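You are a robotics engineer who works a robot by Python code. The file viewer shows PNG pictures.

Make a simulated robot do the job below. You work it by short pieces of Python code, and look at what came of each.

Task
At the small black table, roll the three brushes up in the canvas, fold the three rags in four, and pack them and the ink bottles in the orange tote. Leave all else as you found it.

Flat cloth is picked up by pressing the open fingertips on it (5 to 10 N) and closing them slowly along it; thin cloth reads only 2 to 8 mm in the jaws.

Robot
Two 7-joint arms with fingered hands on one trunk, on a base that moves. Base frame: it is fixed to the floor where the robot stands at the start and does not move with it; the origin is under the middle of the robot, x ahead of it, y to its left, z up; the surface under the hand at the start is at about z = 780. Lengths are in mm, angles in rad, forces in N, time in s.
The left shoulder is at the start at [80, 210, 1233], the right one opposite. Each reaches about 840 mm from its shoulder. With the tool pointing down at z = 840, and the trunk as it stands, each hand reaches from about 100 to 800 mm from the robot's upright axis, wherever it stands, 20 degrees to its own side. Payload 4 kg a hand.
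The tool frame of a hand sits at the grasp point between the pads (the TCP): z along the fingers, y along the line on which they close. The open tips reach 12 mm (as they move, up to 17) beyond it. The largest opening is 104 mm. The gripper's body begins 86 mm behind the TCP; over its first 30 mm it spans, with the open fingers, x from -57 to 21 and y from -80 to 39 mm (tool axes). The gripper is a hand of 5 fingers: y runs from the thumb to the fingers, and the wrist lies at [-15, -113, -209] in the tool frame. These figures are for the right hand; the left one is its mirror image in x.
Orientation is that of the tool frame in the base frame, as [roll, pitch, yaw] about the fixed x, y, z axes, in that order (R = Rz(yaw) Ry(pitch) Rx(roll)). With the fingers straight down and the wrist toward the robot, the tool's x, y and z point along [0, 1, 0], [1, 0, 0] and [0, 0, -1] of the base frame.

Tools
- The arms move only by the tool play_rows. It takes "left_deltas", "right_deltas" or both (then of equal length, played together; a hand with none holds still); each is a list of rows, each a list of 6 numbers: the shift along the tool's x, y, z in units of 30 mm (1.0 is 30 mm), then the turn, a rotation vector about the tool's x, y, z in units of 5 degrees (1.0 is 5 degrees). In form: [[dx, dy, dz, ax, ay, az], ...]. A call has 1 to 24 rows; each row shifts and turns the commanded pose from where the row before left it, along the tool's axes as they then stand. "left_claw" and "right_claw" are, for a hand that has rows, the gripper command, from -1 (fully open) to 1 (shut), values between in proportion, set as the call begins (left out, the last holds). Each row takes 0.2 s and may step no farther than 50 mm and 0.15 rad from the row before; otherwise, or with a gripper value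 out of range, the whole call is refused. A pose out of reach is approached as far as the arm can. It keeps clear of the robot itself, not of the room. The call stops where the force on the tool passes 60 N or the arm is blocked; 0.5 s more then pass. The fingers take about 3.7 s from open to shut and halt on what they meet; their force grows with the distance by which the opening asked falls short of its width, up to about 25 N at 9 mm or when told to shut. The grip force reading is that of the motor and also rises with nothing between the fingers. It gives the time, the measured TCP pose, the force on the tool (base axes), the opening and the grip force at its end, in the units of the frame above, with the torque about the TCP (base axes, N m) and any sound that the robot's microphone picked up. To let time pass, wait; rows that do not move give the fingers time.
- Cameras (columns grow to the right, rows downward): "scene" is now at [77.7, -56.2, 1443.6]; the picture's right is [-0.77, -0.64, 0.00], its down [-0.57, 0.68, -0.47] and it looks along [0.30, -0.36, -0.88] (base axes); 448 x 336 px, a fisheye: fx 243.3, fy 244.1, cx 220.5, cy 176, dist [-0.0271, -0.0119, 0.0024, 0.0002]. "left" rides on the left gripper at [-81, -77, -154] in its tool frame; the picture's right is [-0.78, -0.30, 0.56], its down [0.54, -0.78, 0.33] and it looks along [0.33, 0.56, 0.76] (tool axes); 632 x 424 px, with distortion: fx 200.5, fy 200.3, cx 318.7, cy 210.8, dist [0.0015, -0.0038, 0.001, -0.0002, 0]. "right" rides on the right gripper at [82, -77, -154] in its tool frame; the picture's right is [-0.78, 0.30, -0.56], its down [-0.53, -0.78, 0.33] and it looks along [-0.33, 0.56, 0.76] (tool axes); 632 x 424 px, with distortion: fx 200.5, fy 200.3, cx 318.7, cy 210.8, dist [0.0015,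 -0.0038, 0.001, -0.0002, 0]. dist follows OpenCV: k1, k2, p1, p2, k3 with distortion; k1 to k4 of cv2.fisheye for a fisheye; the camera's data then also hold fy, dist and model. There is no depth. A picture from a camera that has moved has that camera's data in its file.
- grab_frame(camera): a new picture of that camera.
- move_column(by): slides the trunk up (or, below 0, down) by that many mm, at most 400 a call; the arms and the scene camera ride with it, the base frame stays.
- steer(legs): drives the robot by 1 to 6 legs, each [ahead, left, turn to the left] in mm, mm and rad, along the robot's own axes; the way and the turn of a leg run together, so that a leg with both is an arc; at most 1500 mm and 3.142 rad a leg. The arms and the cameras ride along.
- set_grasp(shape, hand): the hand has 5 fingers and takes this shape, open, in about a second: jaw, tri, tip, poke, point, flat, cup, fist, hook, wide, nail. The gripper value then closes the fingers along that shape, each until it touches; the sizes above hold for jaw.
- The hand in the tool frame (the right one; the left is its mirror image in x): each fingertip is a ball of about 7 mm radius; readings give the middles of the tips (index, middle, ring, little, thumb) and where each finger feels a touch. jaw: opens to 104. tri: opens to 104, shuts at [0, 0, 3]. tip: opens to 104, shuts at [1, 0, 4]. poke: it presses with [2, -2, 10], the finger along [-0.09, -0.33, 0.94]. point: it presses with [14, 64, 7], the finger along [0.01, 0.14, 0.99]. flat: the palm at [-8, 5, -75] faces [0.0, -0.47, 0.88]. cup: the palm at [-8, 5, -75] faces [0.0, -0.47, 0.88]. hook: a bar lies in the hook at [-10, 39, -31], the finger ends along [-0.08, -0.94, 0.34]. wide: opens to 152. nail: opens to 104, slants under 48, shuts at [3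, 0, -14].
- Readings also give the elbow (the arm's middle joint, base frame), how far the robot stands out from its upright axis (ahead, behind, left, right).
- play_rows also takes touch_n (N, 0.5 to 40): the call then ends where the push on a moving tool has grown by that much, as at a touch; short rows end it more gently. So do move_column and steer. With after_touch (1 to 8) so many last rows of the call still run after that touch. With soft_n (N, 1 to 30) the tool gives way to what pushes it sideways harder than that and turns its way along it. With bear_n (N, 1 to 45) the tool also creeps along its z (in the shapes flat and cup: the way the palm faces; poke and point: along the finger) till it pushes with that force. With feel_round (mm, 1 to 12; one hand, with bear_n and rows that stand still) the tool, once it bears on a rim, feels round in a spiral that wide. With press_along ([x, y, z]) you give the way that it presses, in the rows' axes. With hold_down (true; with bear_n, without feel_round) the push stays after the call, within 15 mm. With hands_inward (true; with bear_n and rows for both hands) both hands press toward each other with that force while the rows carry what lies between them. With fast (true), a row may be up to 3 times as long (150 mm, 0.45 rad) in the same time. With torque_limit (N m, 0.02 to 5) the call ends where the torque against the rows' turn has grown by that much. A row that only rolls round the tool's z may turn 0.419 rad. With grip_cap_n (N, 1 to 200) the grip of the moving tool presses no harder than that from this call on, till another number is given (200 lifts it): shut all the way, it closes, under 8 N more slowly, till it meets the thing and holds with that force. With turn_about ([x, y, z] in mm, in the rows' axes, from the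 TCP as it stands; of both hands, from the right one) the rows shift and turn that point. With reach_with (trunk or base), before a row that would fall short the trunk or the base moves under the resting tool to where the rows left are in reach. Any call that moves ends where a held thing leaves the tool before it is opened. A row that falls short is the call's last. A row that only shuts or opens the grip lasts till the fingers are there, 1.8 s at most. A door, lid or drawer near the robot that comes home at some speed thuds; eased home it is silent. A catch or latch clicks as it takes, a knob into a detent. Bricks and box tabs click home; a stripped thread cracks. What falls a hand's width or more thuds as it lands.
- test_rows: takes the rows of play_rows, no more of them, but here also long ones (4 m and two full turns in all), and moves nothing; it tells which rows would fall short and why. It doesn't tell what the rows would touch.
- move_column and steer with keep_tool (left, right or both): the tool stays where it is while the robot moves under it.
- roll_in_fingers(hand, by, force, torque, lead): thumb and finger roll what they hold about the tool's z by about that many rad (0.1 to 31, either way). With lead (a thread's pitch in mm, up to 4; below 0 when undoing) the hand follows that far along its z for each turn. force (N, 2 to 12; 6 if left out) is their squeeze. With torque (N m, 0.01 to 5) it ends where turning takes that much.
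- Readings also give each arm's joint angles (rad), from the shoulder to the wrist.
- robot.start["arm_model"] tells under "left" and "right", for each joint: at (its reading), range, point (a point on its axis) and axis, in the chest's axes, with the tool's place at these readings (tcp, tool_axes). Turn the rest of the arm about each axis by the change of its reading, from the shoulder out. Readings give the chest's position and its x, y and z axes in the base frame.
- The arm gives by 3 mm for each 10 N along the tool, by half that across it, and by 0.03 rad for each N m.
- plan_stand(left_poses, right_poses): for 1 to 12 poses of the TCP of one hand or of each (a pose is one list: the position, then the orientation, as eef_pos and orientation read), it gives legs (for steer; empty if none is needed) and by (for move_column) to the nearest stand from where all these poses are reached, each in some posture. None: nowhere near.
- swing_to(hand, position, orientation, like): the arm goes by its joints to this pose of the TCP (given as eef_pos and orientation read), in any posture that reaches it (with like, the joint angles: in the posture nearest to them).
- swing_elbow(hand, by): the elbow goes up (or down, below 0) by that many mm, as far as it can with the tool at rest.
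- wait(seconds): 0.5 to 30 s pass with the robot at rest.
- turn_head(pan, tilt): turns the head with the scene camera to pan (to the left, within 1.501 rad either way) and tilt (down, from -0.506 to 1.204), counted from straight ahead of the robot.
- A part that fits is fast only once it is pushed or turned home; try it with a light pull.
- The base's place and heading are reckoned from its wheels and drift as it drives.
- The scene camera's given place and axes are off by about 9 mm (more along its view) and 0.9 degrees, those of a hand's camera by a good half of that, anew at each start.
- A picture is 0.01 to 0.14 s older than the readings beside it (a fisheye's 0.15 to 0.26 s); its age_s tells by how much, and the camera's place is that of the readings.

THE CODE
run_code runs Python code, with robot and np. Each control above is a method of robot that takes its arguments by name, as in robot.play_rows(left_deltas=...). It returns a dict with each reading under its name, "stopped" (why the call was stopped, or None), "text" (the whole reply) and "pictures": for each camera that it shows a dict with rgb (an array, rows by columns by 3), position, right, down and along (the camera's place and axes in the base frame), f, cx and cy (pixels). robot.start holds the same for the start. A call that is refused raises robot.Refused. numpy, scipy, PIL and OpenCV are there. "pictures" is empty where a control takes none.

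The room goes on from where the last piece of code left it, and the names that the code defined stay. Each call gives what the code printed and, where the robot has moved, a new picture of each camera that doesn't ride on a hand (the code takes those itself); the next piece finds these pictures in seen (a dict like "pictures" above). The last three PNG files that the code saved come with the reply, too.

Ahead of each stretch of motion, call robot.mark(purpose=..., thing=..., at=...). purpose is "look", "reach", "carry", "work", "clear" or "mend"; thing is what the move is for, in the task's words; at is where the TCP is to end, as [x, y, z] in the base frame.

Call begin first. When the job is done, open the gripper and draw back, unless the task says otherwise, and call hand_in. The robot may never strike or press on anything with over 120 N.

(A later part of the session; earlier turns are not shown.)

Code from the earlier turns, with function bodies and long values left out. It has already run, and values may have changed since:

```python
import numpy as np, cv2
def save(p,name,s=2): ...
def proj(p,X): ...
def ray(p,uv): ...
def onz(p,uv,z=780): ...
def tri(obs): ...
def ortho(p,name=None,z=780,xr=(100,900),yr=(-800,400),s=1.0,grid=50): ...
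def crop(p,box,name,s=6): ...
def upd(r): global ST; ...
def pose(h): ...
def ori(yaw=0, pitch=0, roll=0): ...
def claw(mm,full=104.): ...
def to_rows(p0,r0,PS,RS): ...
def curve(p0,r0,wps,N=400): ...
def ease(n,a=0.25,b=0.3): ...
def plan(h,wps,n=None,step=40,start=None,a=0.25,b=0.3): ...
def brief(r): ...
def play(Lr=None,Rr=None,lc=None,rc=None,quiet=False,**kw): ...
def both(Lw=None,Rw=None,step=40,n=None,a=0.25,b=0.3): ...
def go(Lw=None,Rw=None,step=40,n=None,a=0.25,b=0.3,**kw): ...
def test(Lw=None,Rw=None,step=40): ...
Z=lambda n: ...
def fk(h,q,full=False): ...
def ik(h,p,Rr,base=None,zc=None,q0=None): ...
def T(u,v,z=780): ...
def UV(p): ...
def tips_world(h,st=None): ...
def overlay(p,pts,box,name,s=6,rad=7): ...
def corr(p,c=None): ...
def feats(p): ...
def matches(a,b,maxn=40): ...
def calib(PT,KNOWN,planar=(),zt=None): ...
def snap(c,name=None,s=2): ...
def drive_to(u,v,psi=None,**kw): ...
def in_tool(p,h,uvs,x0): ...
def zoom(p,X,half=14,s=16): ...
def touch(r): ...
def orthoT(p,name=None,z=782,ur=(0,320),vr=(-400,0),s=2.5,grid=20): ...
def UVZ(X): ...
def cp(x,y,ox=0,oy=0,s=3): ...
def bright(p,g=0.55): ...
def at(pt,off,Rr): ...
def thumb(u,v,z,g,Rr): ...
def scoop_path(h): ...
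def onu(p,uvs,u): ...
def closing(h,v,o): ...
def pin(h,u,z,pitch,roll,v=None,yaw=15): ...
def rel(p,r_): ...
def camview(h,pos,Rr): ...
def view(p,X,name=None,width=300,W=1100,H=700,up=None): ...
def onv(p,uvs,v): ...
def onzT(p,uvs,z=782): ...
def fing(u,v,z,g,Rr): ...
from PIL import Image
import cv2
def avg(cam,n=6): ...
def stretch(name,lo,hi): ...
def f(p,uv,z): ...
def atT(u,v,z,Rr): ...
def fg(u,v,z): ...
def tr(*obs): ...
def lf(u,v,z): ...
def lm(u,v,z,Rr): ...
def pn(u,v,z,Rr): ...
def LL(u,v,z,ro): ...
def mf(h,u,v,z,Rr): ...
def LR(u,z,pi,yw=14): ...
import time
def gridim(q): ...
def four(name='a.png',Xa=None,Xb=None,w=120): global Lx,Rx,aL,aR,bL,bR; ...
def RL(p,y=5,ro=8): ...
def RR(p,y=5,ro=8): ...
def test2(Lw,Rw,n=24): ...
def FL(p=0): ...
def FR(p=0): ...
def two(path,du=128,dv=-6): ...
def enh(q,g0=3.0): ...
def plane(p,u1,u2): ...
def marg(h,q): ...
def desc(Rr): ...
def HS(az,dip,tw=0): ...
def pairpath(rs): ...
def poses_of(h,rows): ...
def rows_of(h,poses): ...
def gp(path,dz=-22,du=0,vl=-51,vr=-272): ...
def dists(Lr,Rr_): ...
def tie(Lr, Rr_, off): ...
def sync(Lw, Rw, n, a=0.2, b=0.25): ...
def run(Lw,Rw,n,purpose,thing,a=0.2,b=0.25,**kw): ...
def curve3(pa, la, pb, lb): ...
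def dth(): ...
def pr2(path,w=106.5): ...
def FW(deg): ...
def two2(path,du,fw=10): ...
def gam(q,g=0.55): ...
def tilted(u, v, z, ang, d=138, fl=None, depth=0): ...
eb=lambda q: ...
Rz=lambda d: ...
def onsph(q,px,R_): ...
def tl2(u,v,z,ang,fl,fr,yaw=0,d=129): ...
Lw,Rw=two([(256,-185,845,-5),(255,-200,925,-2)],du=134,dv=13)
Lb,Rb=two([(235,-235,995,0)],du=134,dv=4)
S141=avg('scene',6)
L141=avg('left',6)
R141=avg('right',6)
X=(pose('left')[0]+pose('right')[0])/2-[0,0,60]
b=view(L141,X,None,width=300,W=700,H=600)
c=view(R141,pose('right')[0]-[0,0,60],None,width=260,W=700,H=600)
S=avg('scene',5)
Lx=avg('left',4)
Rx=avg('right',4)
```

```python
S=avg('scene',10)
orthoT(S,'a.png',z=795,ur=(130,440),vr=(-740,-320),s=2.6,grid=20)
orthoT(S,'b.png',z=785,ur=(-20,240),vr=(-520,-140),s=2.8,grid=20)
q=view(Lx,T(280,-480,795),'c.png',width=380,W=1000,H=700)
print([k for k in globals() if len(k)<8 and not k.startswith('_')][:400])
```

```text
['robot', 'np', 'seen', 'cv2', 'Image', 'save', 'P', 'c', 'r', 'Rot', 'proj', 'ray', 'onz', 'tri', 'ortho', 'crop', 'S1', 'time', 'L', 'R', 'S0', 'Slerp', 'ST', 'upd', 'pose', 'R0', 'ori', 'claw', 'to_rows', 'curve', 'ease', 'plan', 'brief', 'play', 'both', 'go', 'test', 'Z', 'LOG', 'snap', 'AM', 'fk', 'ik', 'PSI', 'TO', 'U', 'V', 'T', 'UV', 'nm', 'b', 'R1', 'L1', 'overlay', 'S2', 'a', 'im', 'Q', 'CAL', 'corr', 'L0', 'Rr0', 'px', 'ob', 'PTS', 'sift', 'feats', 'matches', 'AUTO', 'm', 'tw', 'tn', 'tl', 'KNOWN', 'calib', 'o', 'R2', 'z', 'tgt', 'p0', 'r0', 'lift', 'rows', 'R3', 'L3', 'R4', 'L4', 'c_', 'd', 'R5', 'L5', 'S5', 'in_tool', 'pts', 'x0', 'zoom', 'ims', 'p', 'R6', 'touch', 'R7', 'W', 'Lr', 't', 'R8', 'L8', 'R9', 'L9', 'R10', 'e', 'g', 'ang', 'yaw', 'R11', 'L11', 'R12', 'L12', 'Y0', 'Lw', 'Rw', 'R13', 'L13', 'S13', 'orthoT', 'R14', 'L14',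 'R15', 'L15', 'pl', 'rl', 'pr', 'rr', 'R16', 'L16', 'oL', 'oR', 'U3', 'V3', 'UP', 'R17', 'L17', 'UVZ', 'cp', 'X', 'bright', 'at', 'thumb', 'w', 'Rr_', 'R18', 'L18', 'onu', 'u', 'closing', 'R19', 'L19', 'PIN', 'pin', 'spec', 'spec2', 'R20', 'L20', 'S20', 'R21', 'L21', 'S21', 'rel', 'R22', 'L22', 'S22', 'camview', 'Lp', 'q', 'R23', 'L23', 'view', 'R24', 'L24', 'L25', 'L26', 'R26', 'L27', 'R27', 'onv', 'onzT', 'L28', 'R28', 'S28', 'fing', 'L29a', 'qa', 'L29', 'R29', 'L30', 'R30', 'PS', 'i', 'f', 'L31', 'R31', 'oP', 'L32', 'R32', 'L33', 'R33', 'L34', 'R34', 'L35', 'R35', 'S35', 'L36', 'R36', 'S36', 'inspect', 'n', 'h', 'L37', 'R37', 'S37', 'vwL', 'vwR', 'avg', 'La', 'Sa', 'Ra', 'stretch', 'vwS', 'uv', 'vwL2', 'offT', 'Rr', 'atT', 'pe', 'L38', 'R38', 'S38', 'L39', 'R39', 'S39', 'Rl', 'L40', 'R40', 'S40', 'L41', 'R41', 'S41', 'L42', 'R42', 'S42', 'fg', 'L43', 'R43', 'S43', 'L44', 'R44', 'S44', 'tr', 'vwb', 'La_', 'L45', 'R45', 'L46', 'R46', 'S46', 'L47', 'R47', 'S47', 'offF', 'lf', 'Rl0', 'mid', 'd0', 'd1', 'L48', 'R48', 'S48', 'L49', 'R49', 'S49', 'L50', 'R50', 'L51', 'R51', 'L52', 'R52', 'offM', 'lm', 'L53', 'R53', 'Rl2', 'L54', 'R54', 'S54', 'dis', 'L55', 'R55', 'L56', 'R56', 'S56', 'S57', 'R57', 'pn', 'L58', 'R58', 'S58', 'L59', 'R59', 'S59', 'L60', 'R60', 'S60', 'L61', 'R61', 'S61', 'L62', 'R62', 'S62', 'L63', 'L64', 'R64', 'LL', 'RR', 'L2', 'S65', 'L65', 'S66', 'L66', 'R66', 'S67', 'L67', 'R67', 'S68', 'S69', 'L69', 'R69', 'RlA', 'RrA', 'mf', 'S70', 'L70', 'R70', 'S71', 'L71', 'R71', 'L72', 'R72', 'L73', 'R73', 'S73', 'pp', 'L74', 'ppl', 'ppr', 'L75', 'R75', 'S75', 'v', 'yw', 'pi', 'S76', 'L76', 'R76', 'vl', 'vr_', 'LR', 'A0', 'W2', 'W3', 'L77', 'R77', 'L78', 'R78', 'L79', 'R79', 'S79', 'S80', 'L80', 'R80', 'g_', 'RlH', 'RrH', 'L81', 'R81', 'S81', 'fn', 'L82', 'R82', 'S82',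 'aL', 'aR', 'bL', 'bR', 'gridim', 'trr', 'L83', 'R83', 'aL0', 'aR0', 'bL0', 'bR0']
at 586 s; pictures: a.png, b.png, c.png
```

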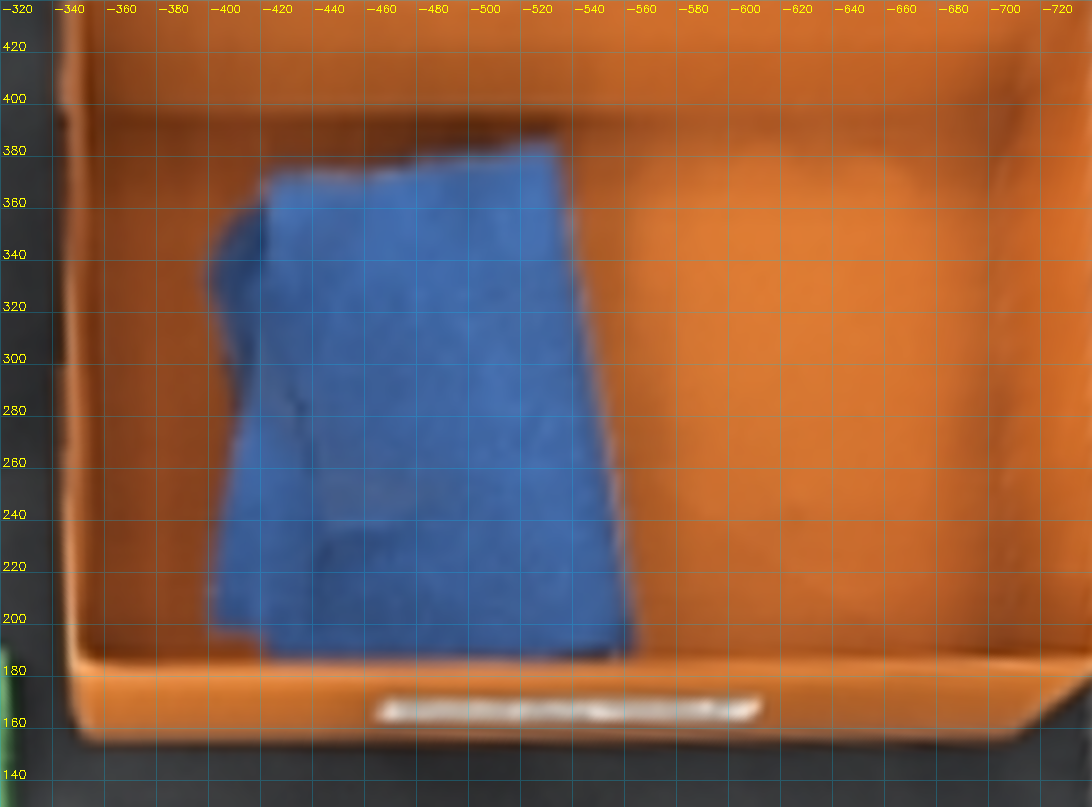

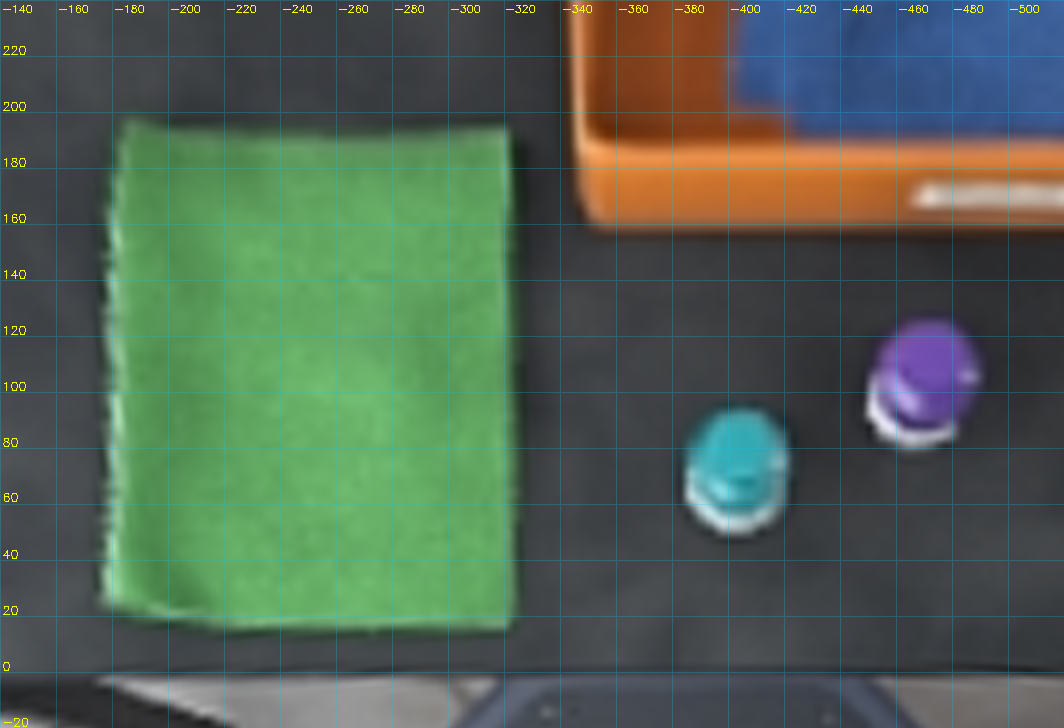

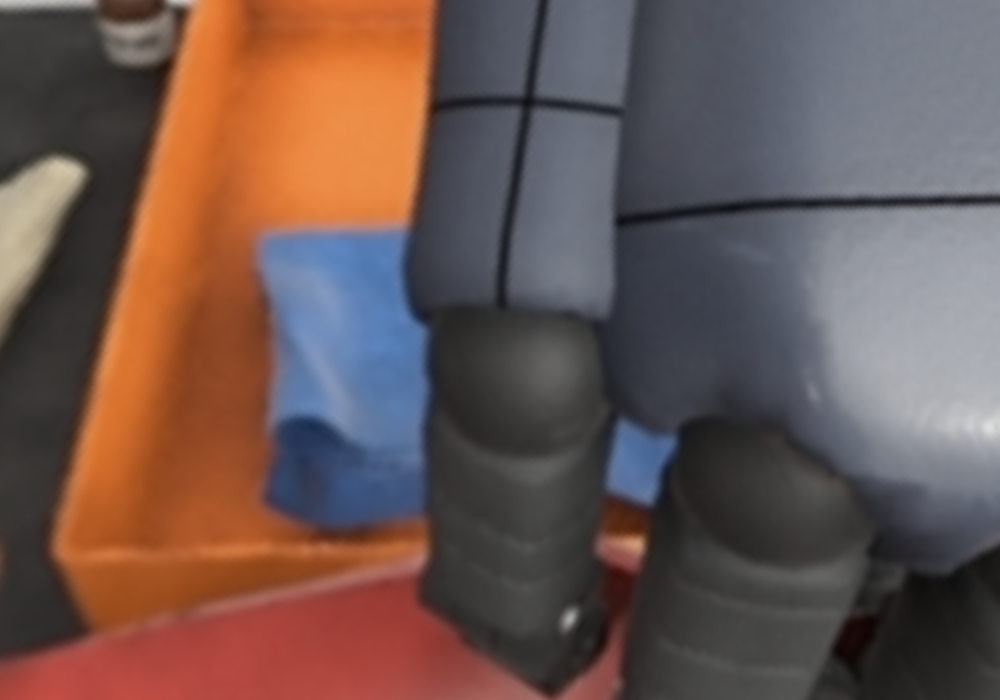

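```python
pl,rl=pose('left'); pr,rr=pose('right')
print(np.degrees((rl*FL(0).inv()).as_rotvec()), np.degrees((rr*FR(0).inv()).as_rotvec()))
path=[(228,-330,1004,0,0.3),(214,-470,1002,0,0.7),(208,-555,975,0,1),(208,-572,940,0,1)]
Lw,Rw=two2(path,134)
ok=test2(Lw,Rw)
Lw2,Rw2=two2(path+[(208,-545,905,-4,1),(208,-505,868,-8,1),(208,-465,838,-10,1),(208,-440,824,-10,1)],134)
ok2=test2(Lw2,Rw2); print(ok,ok2)
if ok and ok2:
    r=run(Lw,Rw,16,'carry','red rag')
    S=avg('scene',5); Lx=avg('left',4); Rx=avg('right',4)
    Image.fromarray(cv2.resize(S['rgb'],None,fx=2.4,fy=2.4,interpolation=cv2.INTER_CUBIC)).save('a.png')
    Image.fromarray(cv2.resize(Lx['rgb'],None,fx=1.8,fy=1.8,interpolation=cv2.INTER_CUBIC)).save('b.png')
    Image.fromarray(cv2.resize(Rx['rgb'],None,fx=1.8,fy=1.8,interpolation=cv2.INTER_CUBIC)).save('c.png')
    print(dth())
```

```text
[ 0.07423442 -0.17989342  0.42162898] [ 0.0290178   0.51537375 -0.12802017]
every row is in reach
every row is in reach
True True
t=590.6 stopped=None
 left [669.7, -457.6, 938.7] [-3.138, -0.175, -0.104] F[0.7, -0.1, -0.6] gap 4.4 gf 13.8 q[-0.171, 1.11, -1.021, 1.011, -2.019, 1.108, 2.463] el[535.0, -73.0, 1089.0]
 right [539.1, -444.5, 938.3] [3.138, 0.0, 3.04] F[0.3, 0.9, 0.2] gap 0.0 gf 14.3 q[1.218, 1.07, -1.497, 1.81, 1.649, -1.407, -1.038] el[279.0, -696.0, 1087.0]
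  # left joints allow a turn about the tool's z of: [0.698, -0.349]
  # right joints allow a turn about the tool's z of: [2.094, -1.396]
 base [171.4, -220.5, -0.104] chest z 1232.1
[16.5 16. ]
at 591 s; pictures: scene, a.png, b.png, c.png
```

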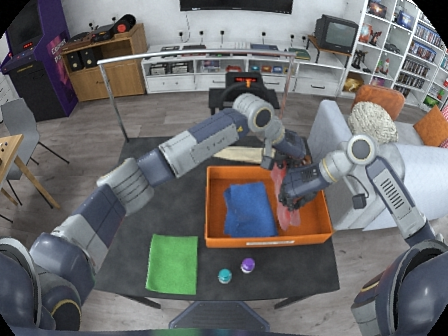

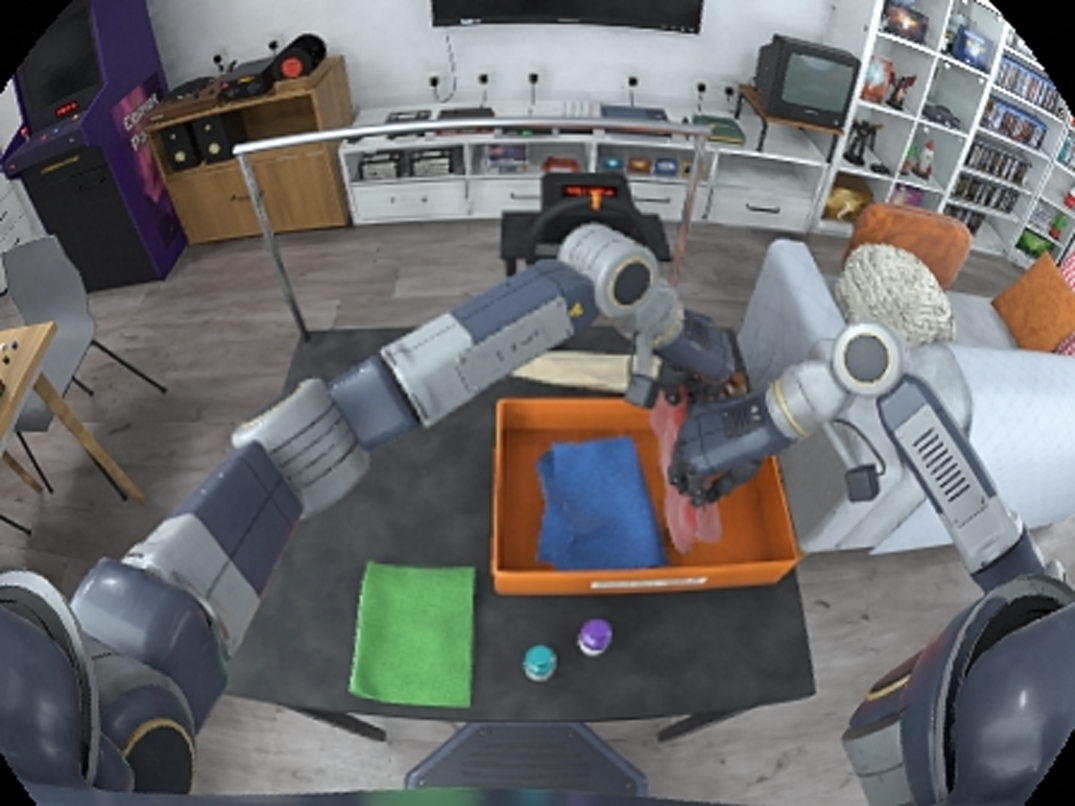

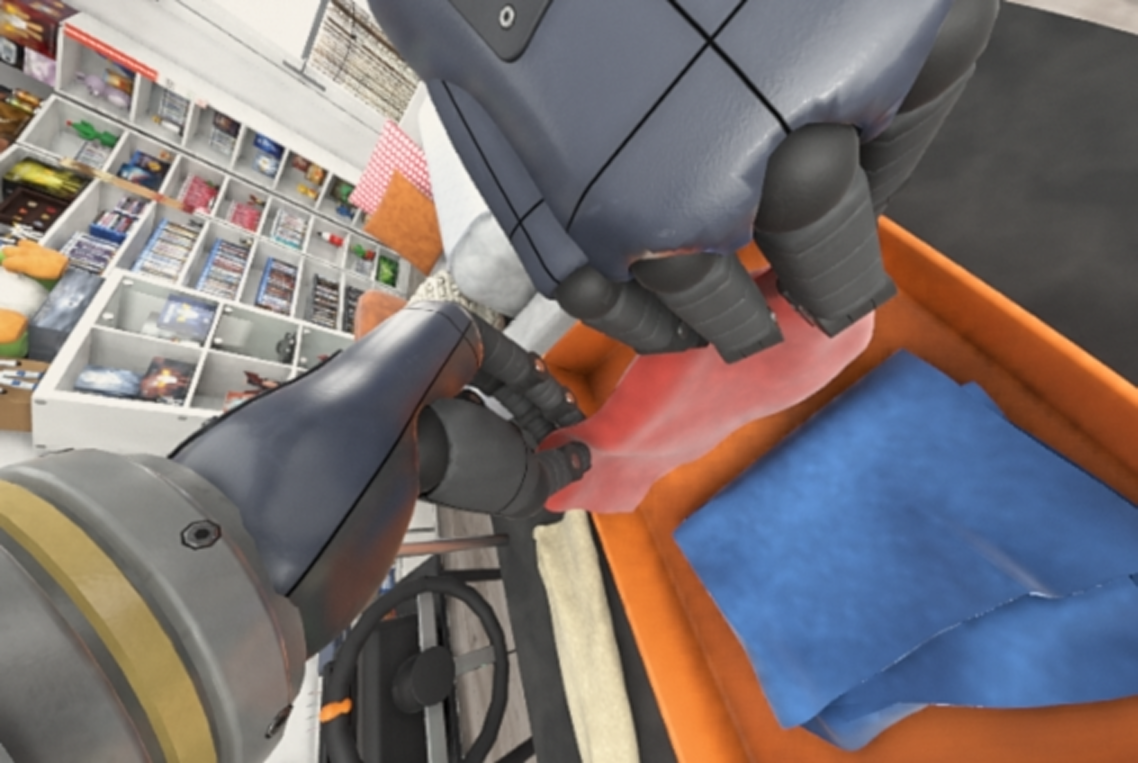

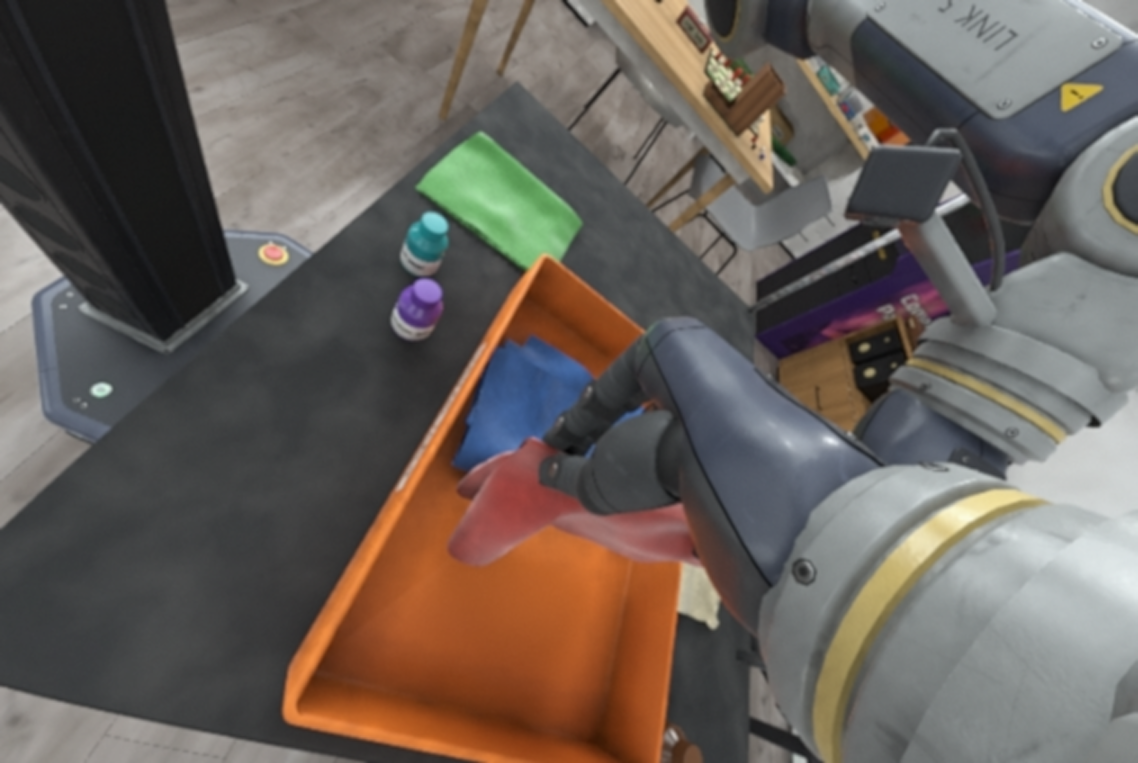

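```python
vS=view(S,T(290,-560,840),None,width=330,W=900,H=800); vL=view(Lx,T(310,-560,850),None,width=330,W=900,H=800)
Image.fromarray(gridim(vS)).save('a.png'); Image.fromarray(gridim(vL)).save('b.png')
```

```text
at 591 s; pictures: a.png, b.png
```

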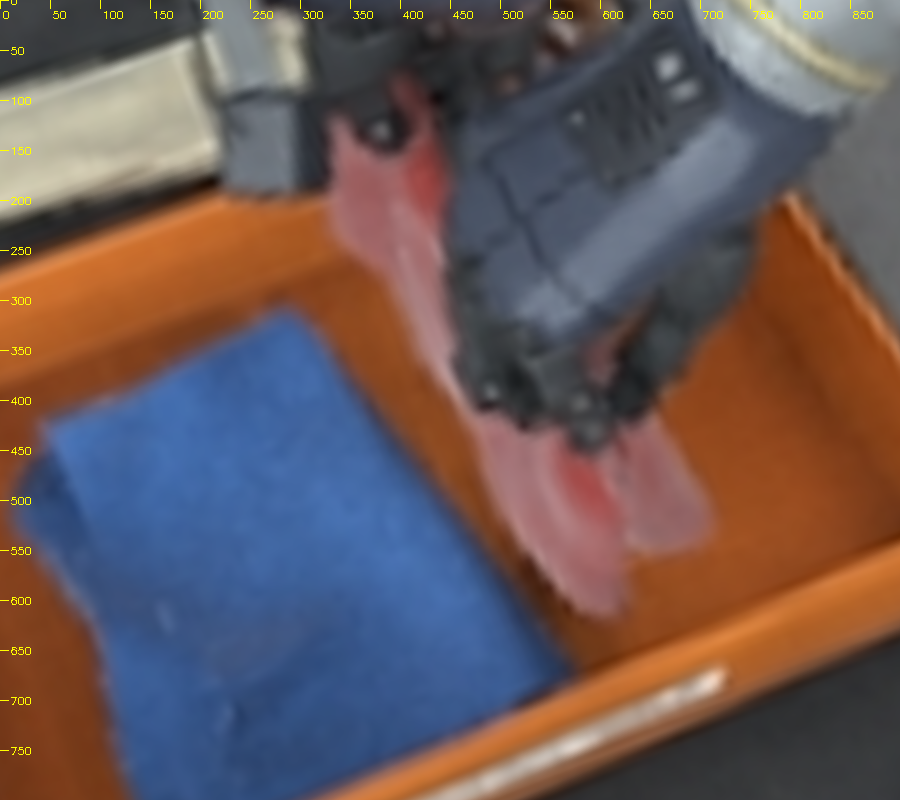

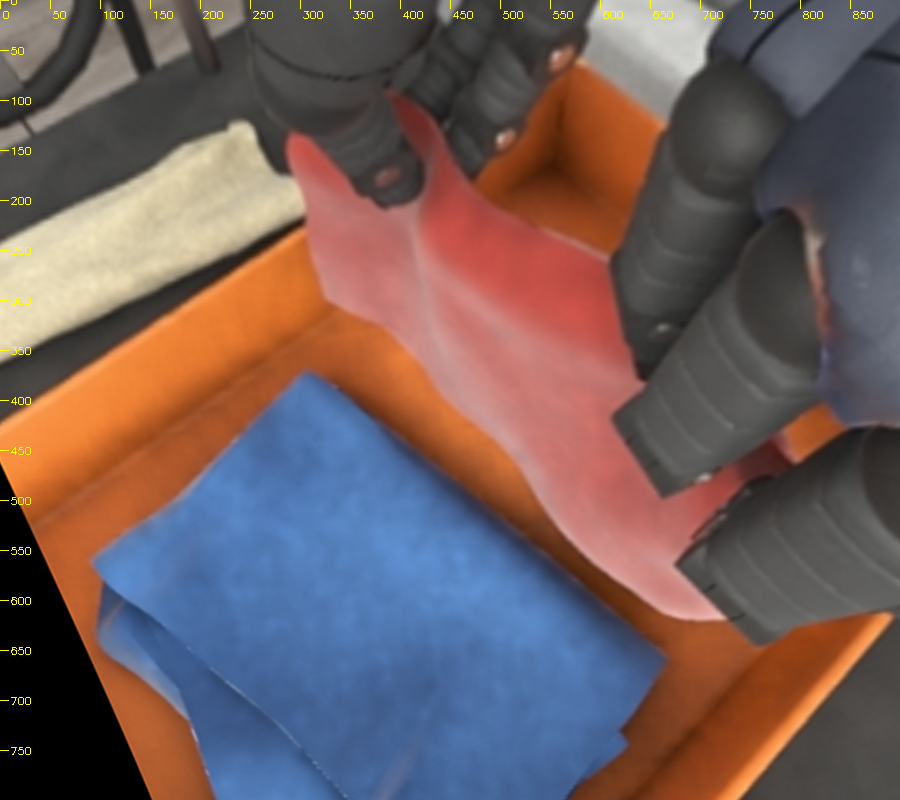

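```python
print('far bottom',tr((vS,(335,245)),(vL,(325,297))))
print('far top',tr((vS,(328,120)),(vL,(288,138))))
print('near bottom',tr((vS,(600,615)),(vL,(720,620))))
print('blue far corner',tr((vS,(293,310)),(vL,(305,372))))
print('blue near corner',tr((vS,(578,675)),(vL,(665,658))))
print(onv(vL,np.array([[325,297],[380,328],[440,390],[510,455],[560,545],[680,615]]),-560))
```

```text
far bottom (array([ 456.3, -581.3,  720.9]), ([2.0, 2.0],))
far top (array([ 296.9, -522.9, 1009.9]), ([0.8, 0.8],))
near bottom (array([ 192.4, -576.1,  835. ]), ([4.7, 4.7],))
blue far corner (array([ 390.1, -535.4,  781.8]), ([0.1, 0.1],))
blue near corner (array([ 190.1, -566.4,  793.9]), ([1.8, 1.8],))
[[397.4 815.2]
 [352.  847.1]
 [315.7 849.3]
 [278.5 857.8]
 [247.  824.8]
 [207.7 872.5]]
at 591 s; pictures: none, as the robot has not moved
```

```python
path=[(207,-552,912,-3,1),(207,-515,875,-7,1),(207,-472,843,-10,1),(207,-438,826,-10,1)]
Lw,Rw=two2(path,134)
r=run(Lw,Rw,16,'carry','red rag',touch_n=12)
def shots():
    global S,Lx,Rx
    S=avg('scene',5); Lx=avg('left',4); Rx=avg('right',4)
    Image.fromarray(cv2.resize(S['rgb'],None,fx=2.4,fy=2.4,interpolation=cv2.INTER_CUBIC)).save('a.png')
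    Image.fromarray(cv2.resize(Lx['rgb'],None,fx=1.8,fy=1.8,interpolation=cv2.INTER_CUBIC)).save('b.png')
    Image.fromarray(cv2.resize(Rx['rgb'],None,fx=1.8,fy=1.8,interpolation=cv2.INTER_CUBIC)).save('c.png')
shots(); print(dth(),[UVZ(pose(h)[0]) for h in ('left','right')])
```

```text
t=599.6 stopped=None
 left [684.6, -325.0, 826.0] [2.971, -0.176, -0.104] F[-0.7, 0.8, 0.1] gap 4.4 gf 13.7 q[0.269, 0.721, -1.026, 1.133, -1.876, 1.018, 1.911] el[461.0, 30.0, 1000.0]
 right [551.4, -312.6, 825.5] [-2.971, 0.003, 3.043] F[-1.9, -0.1, 0.4] gap 0.0 gf 14.3 q[0.754, 0.908, -1.695, 1.676, 1.18, -1.148, -0.665] el[374.0, -629.0, 1050.0]
  # left joints allow a turn about the tool's z of: [2.967, -0.873]
  # right joints allow a turn about the tool's z of: [2.269, -1.571]
 base [171.4, -220.5, -0.104] chest z 1232.4
[16.5 16. ] [array([ 341.5, -438. ,  826. ]), array([ 207.7, -439. ,  825.5])]
at 600 s; pictures: scene, a.png, b.png, c.png
```

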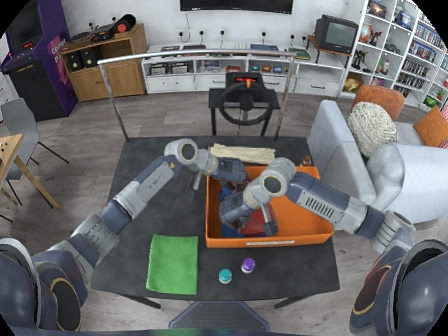

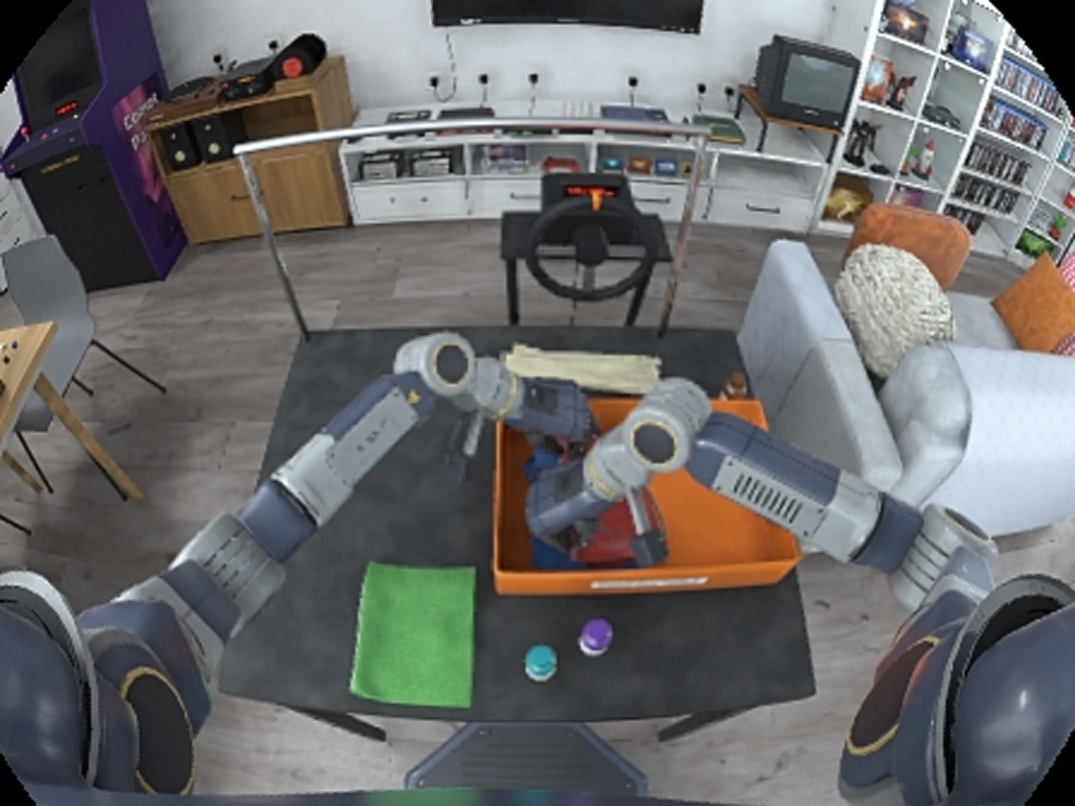

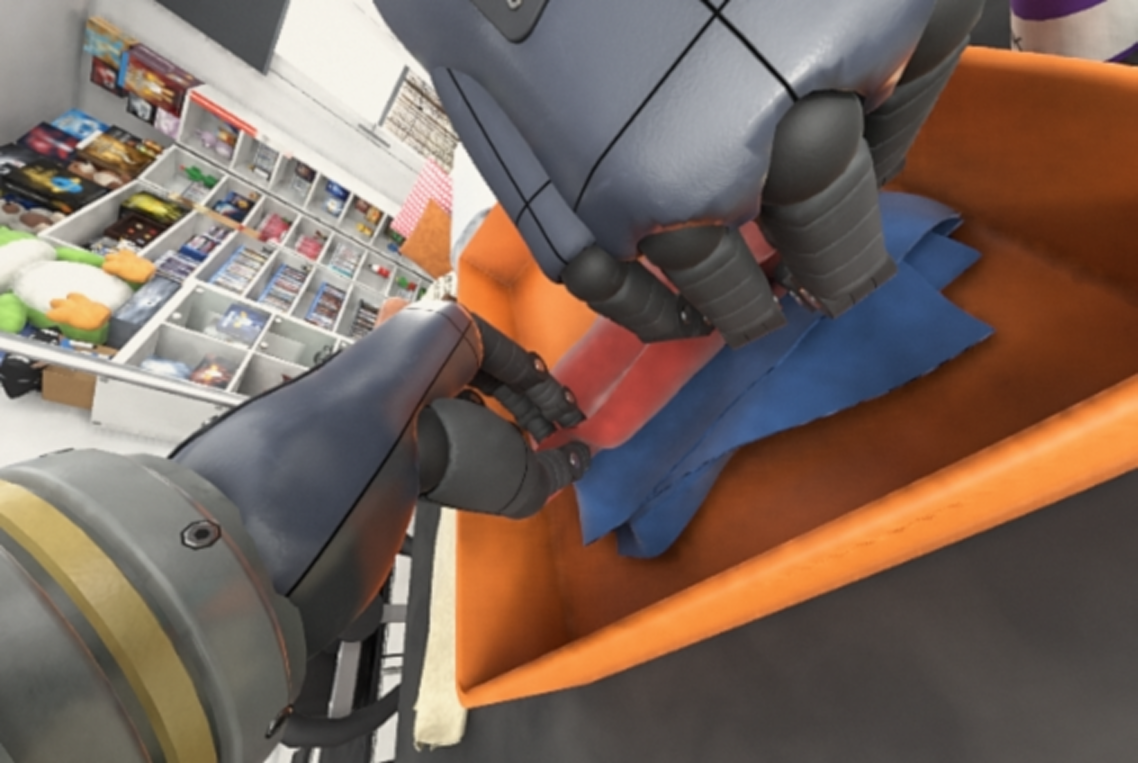

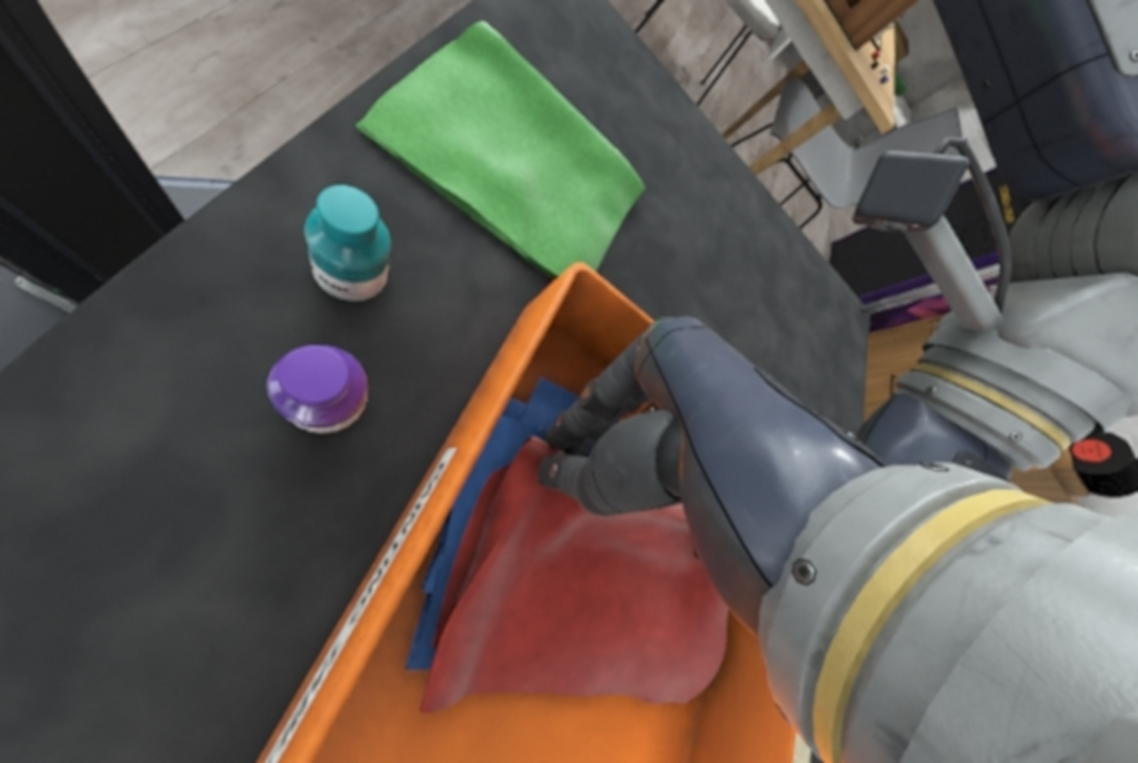

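```python
Rx=avg('right',6)
vR=view(Rx,T(290,-520,805),None,width=300,W=1100,H=750); Image.fromarray(gridim(gam(vR,0.7))).save('a.png')
orthoT(gam(Rx,0.7),'b.png',z=803,ur=(140,430),vr=(-640,-350),s=3,grid=20)
vL=view(Lx,T(300,-450,810),None,width=260,W=1100,H=750); Image.fromarray(gridim(vL)).save('c.png')
print({h:np.round([UVZ(x) for x in tips_world(h)],0).tolist() for h in ('left','right')})
```

```text
{'left': [[336.0, -446.0, 823.0], [353.0, -447.0, 827.0], [370.0, -442.0, 831.0], [382.0, -442.0, 847.0], [341.0, -430.0, 823.0]], 'right': [[204.0, -437.0, 821.0], [218.0, -437.0, 820.0], [236.0, -437.0, 824.0], [251.0, -434.0, 837.0], [209.0, -452.0, 824.0]]}
at 600 s; pictures: a.png, b.png, c.png
```

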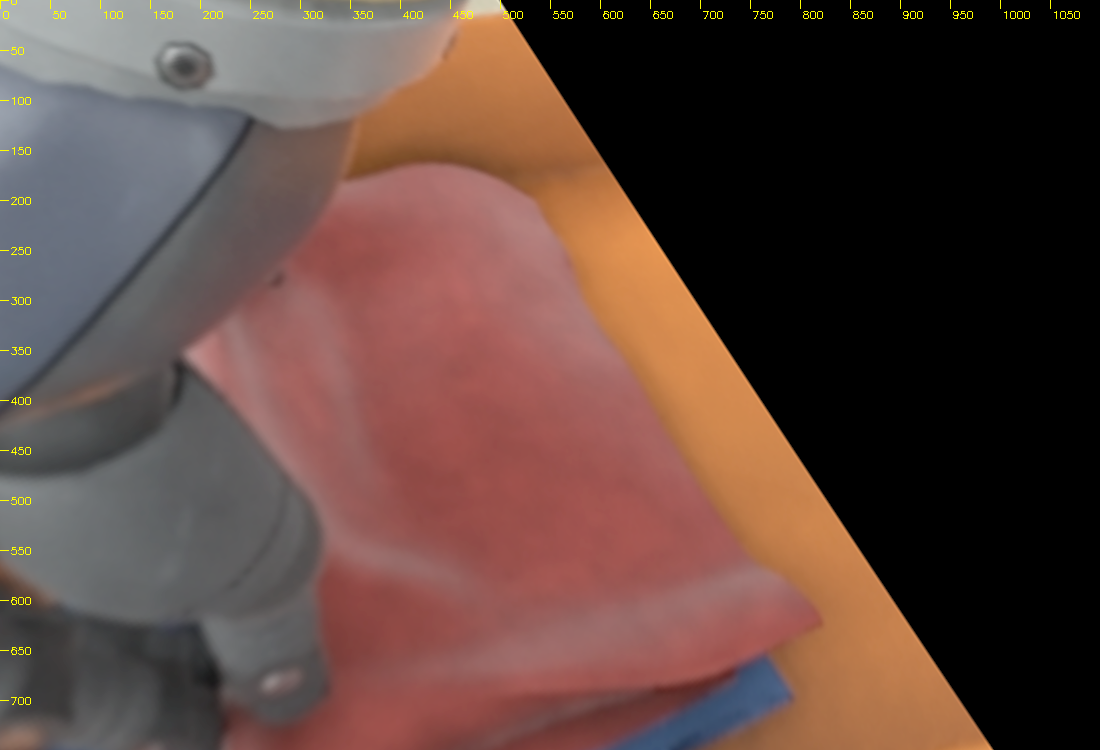

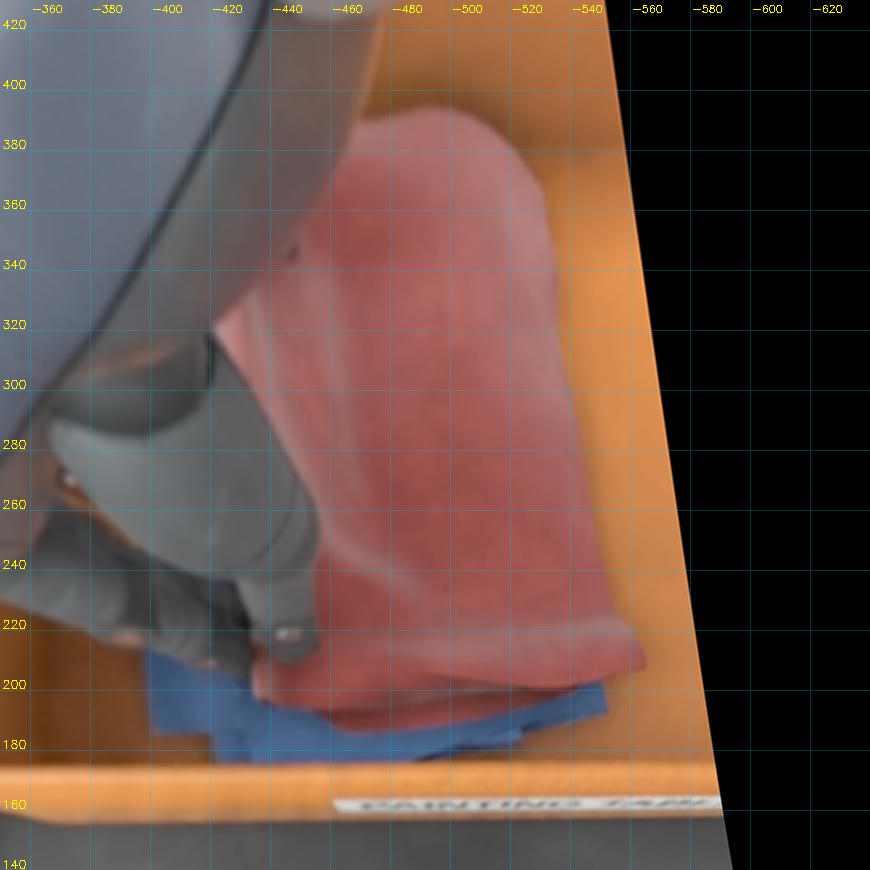

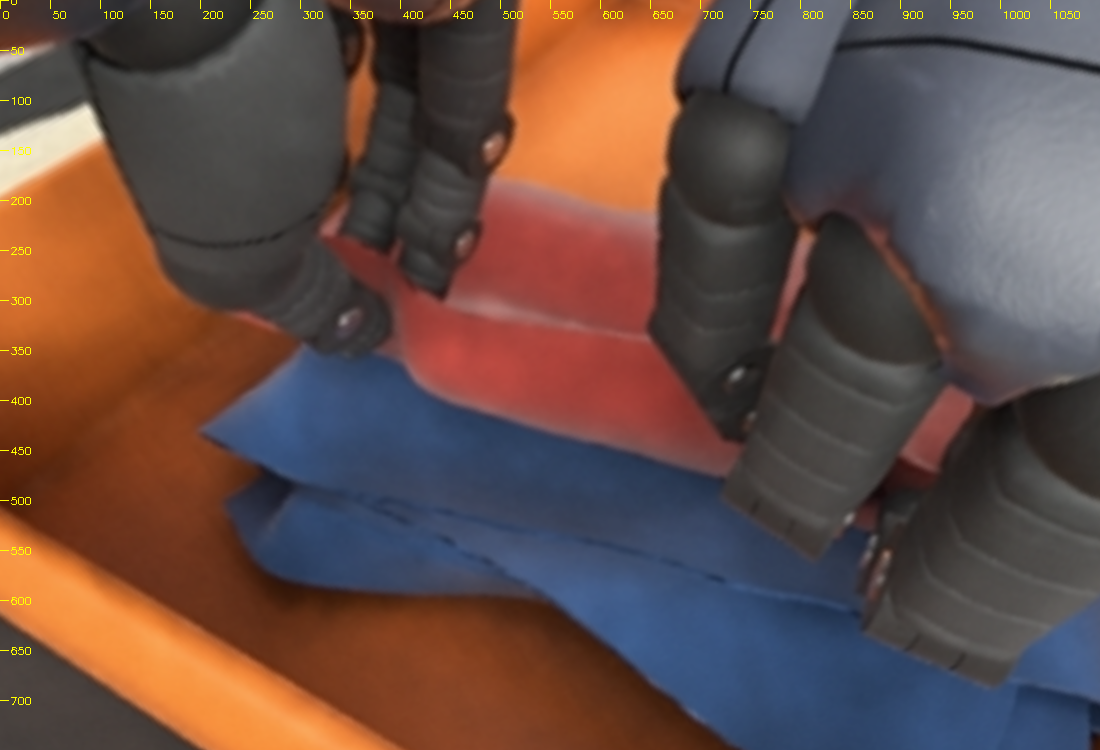

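```python
S=avg('scene',10)
vS=view(S,T(290,-500,805),None,width=300,W=1000,H=800); Image.fromarray(gridim(gam(vS,0.7))).save('a.png')
vR=view(Rx,T(360,-510,805),None,width=150,W=1000,H=700); Image.fromarray(gridim(gam(vR,0.6))).save('b.png')
```

```text
at 600 s; pictures: a.png, b.png
```

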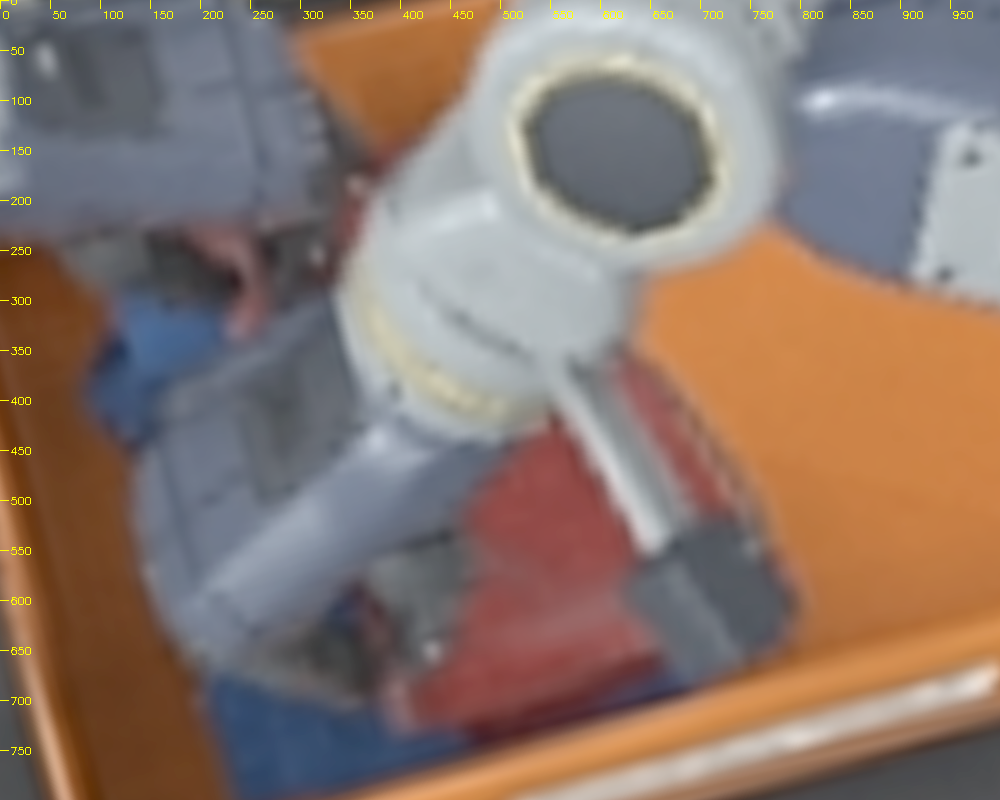

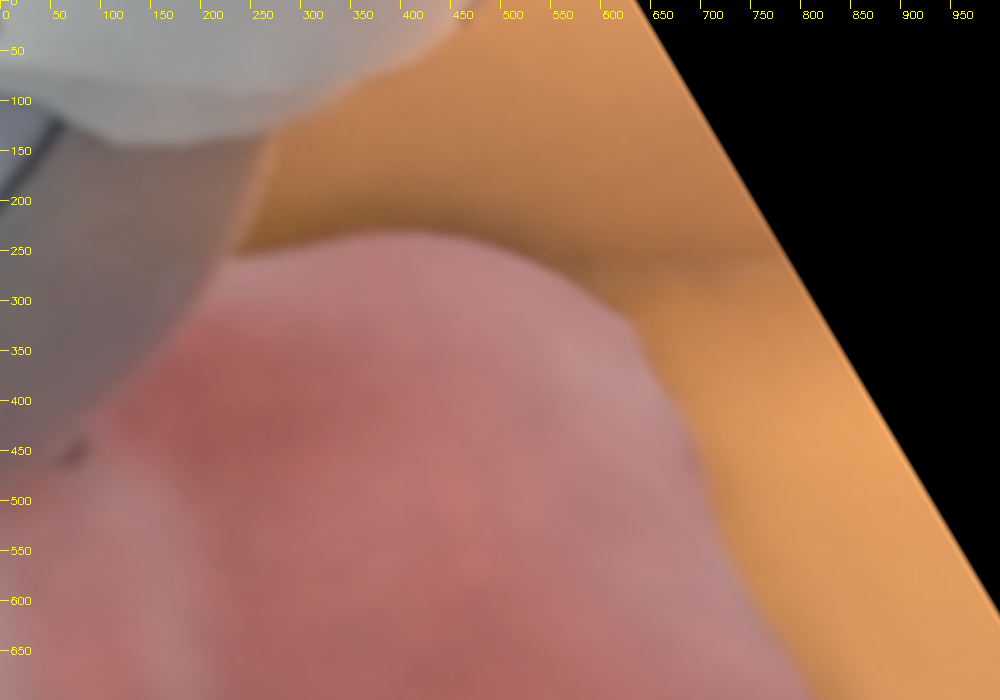

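```python
print(f(vR,[(630,320)],786))
path=[(207,-435,825,-10,1),(207,-433,832,-10,1),(207,-432,860,-8,1),(205,-428,905,-6,0.8)]
Lw,Rw=two2(path,134)
Lr,Rr=sync(Lw,Rw,14,0.7,0.25)
robot.mark(purpose='clear',thing='red rag',at=[float(x) for x in Rw[-1][0]])
r=play(Lr,Rr,lc=claw(34),rc=claw(34))
shots(); print(dth())
```

```text
[[ 388.5 -534.9]]
t=603.1 stopped=None
 left [683.4, -315.2, 904.9] [3.034, -0.141, -0.098] F[-0.2, 0.6, -1.6] gap 33.1 gf 0.0 q[0.283, 0.845, -0.998, 1.295, -1.929, 1.208, 2.166] el[487.0, 37.0, 1025.0]
 right [549.5, -300.9, 905.2] [-3.028, 0.0, 3.044] F[-2.1, 0.1, -2.3] gap 34.5 gf 0.1 q[0.728, 1.011, -1.543, 1.81, 1.306, -1.262, -0.565] el[390.0, -637.0, 1072.0]
  # left joints allow a turn about the tool's z of: [2.967, -0.698]
  # right joints allow a turn about the tool's z of: [1.745, -1.571]
 base [171.4, -220.5, -0.104] chest z 1232.1
[49.3 49. ]
at 603 s; pictures: scene, a.png, b.png, c.png
```

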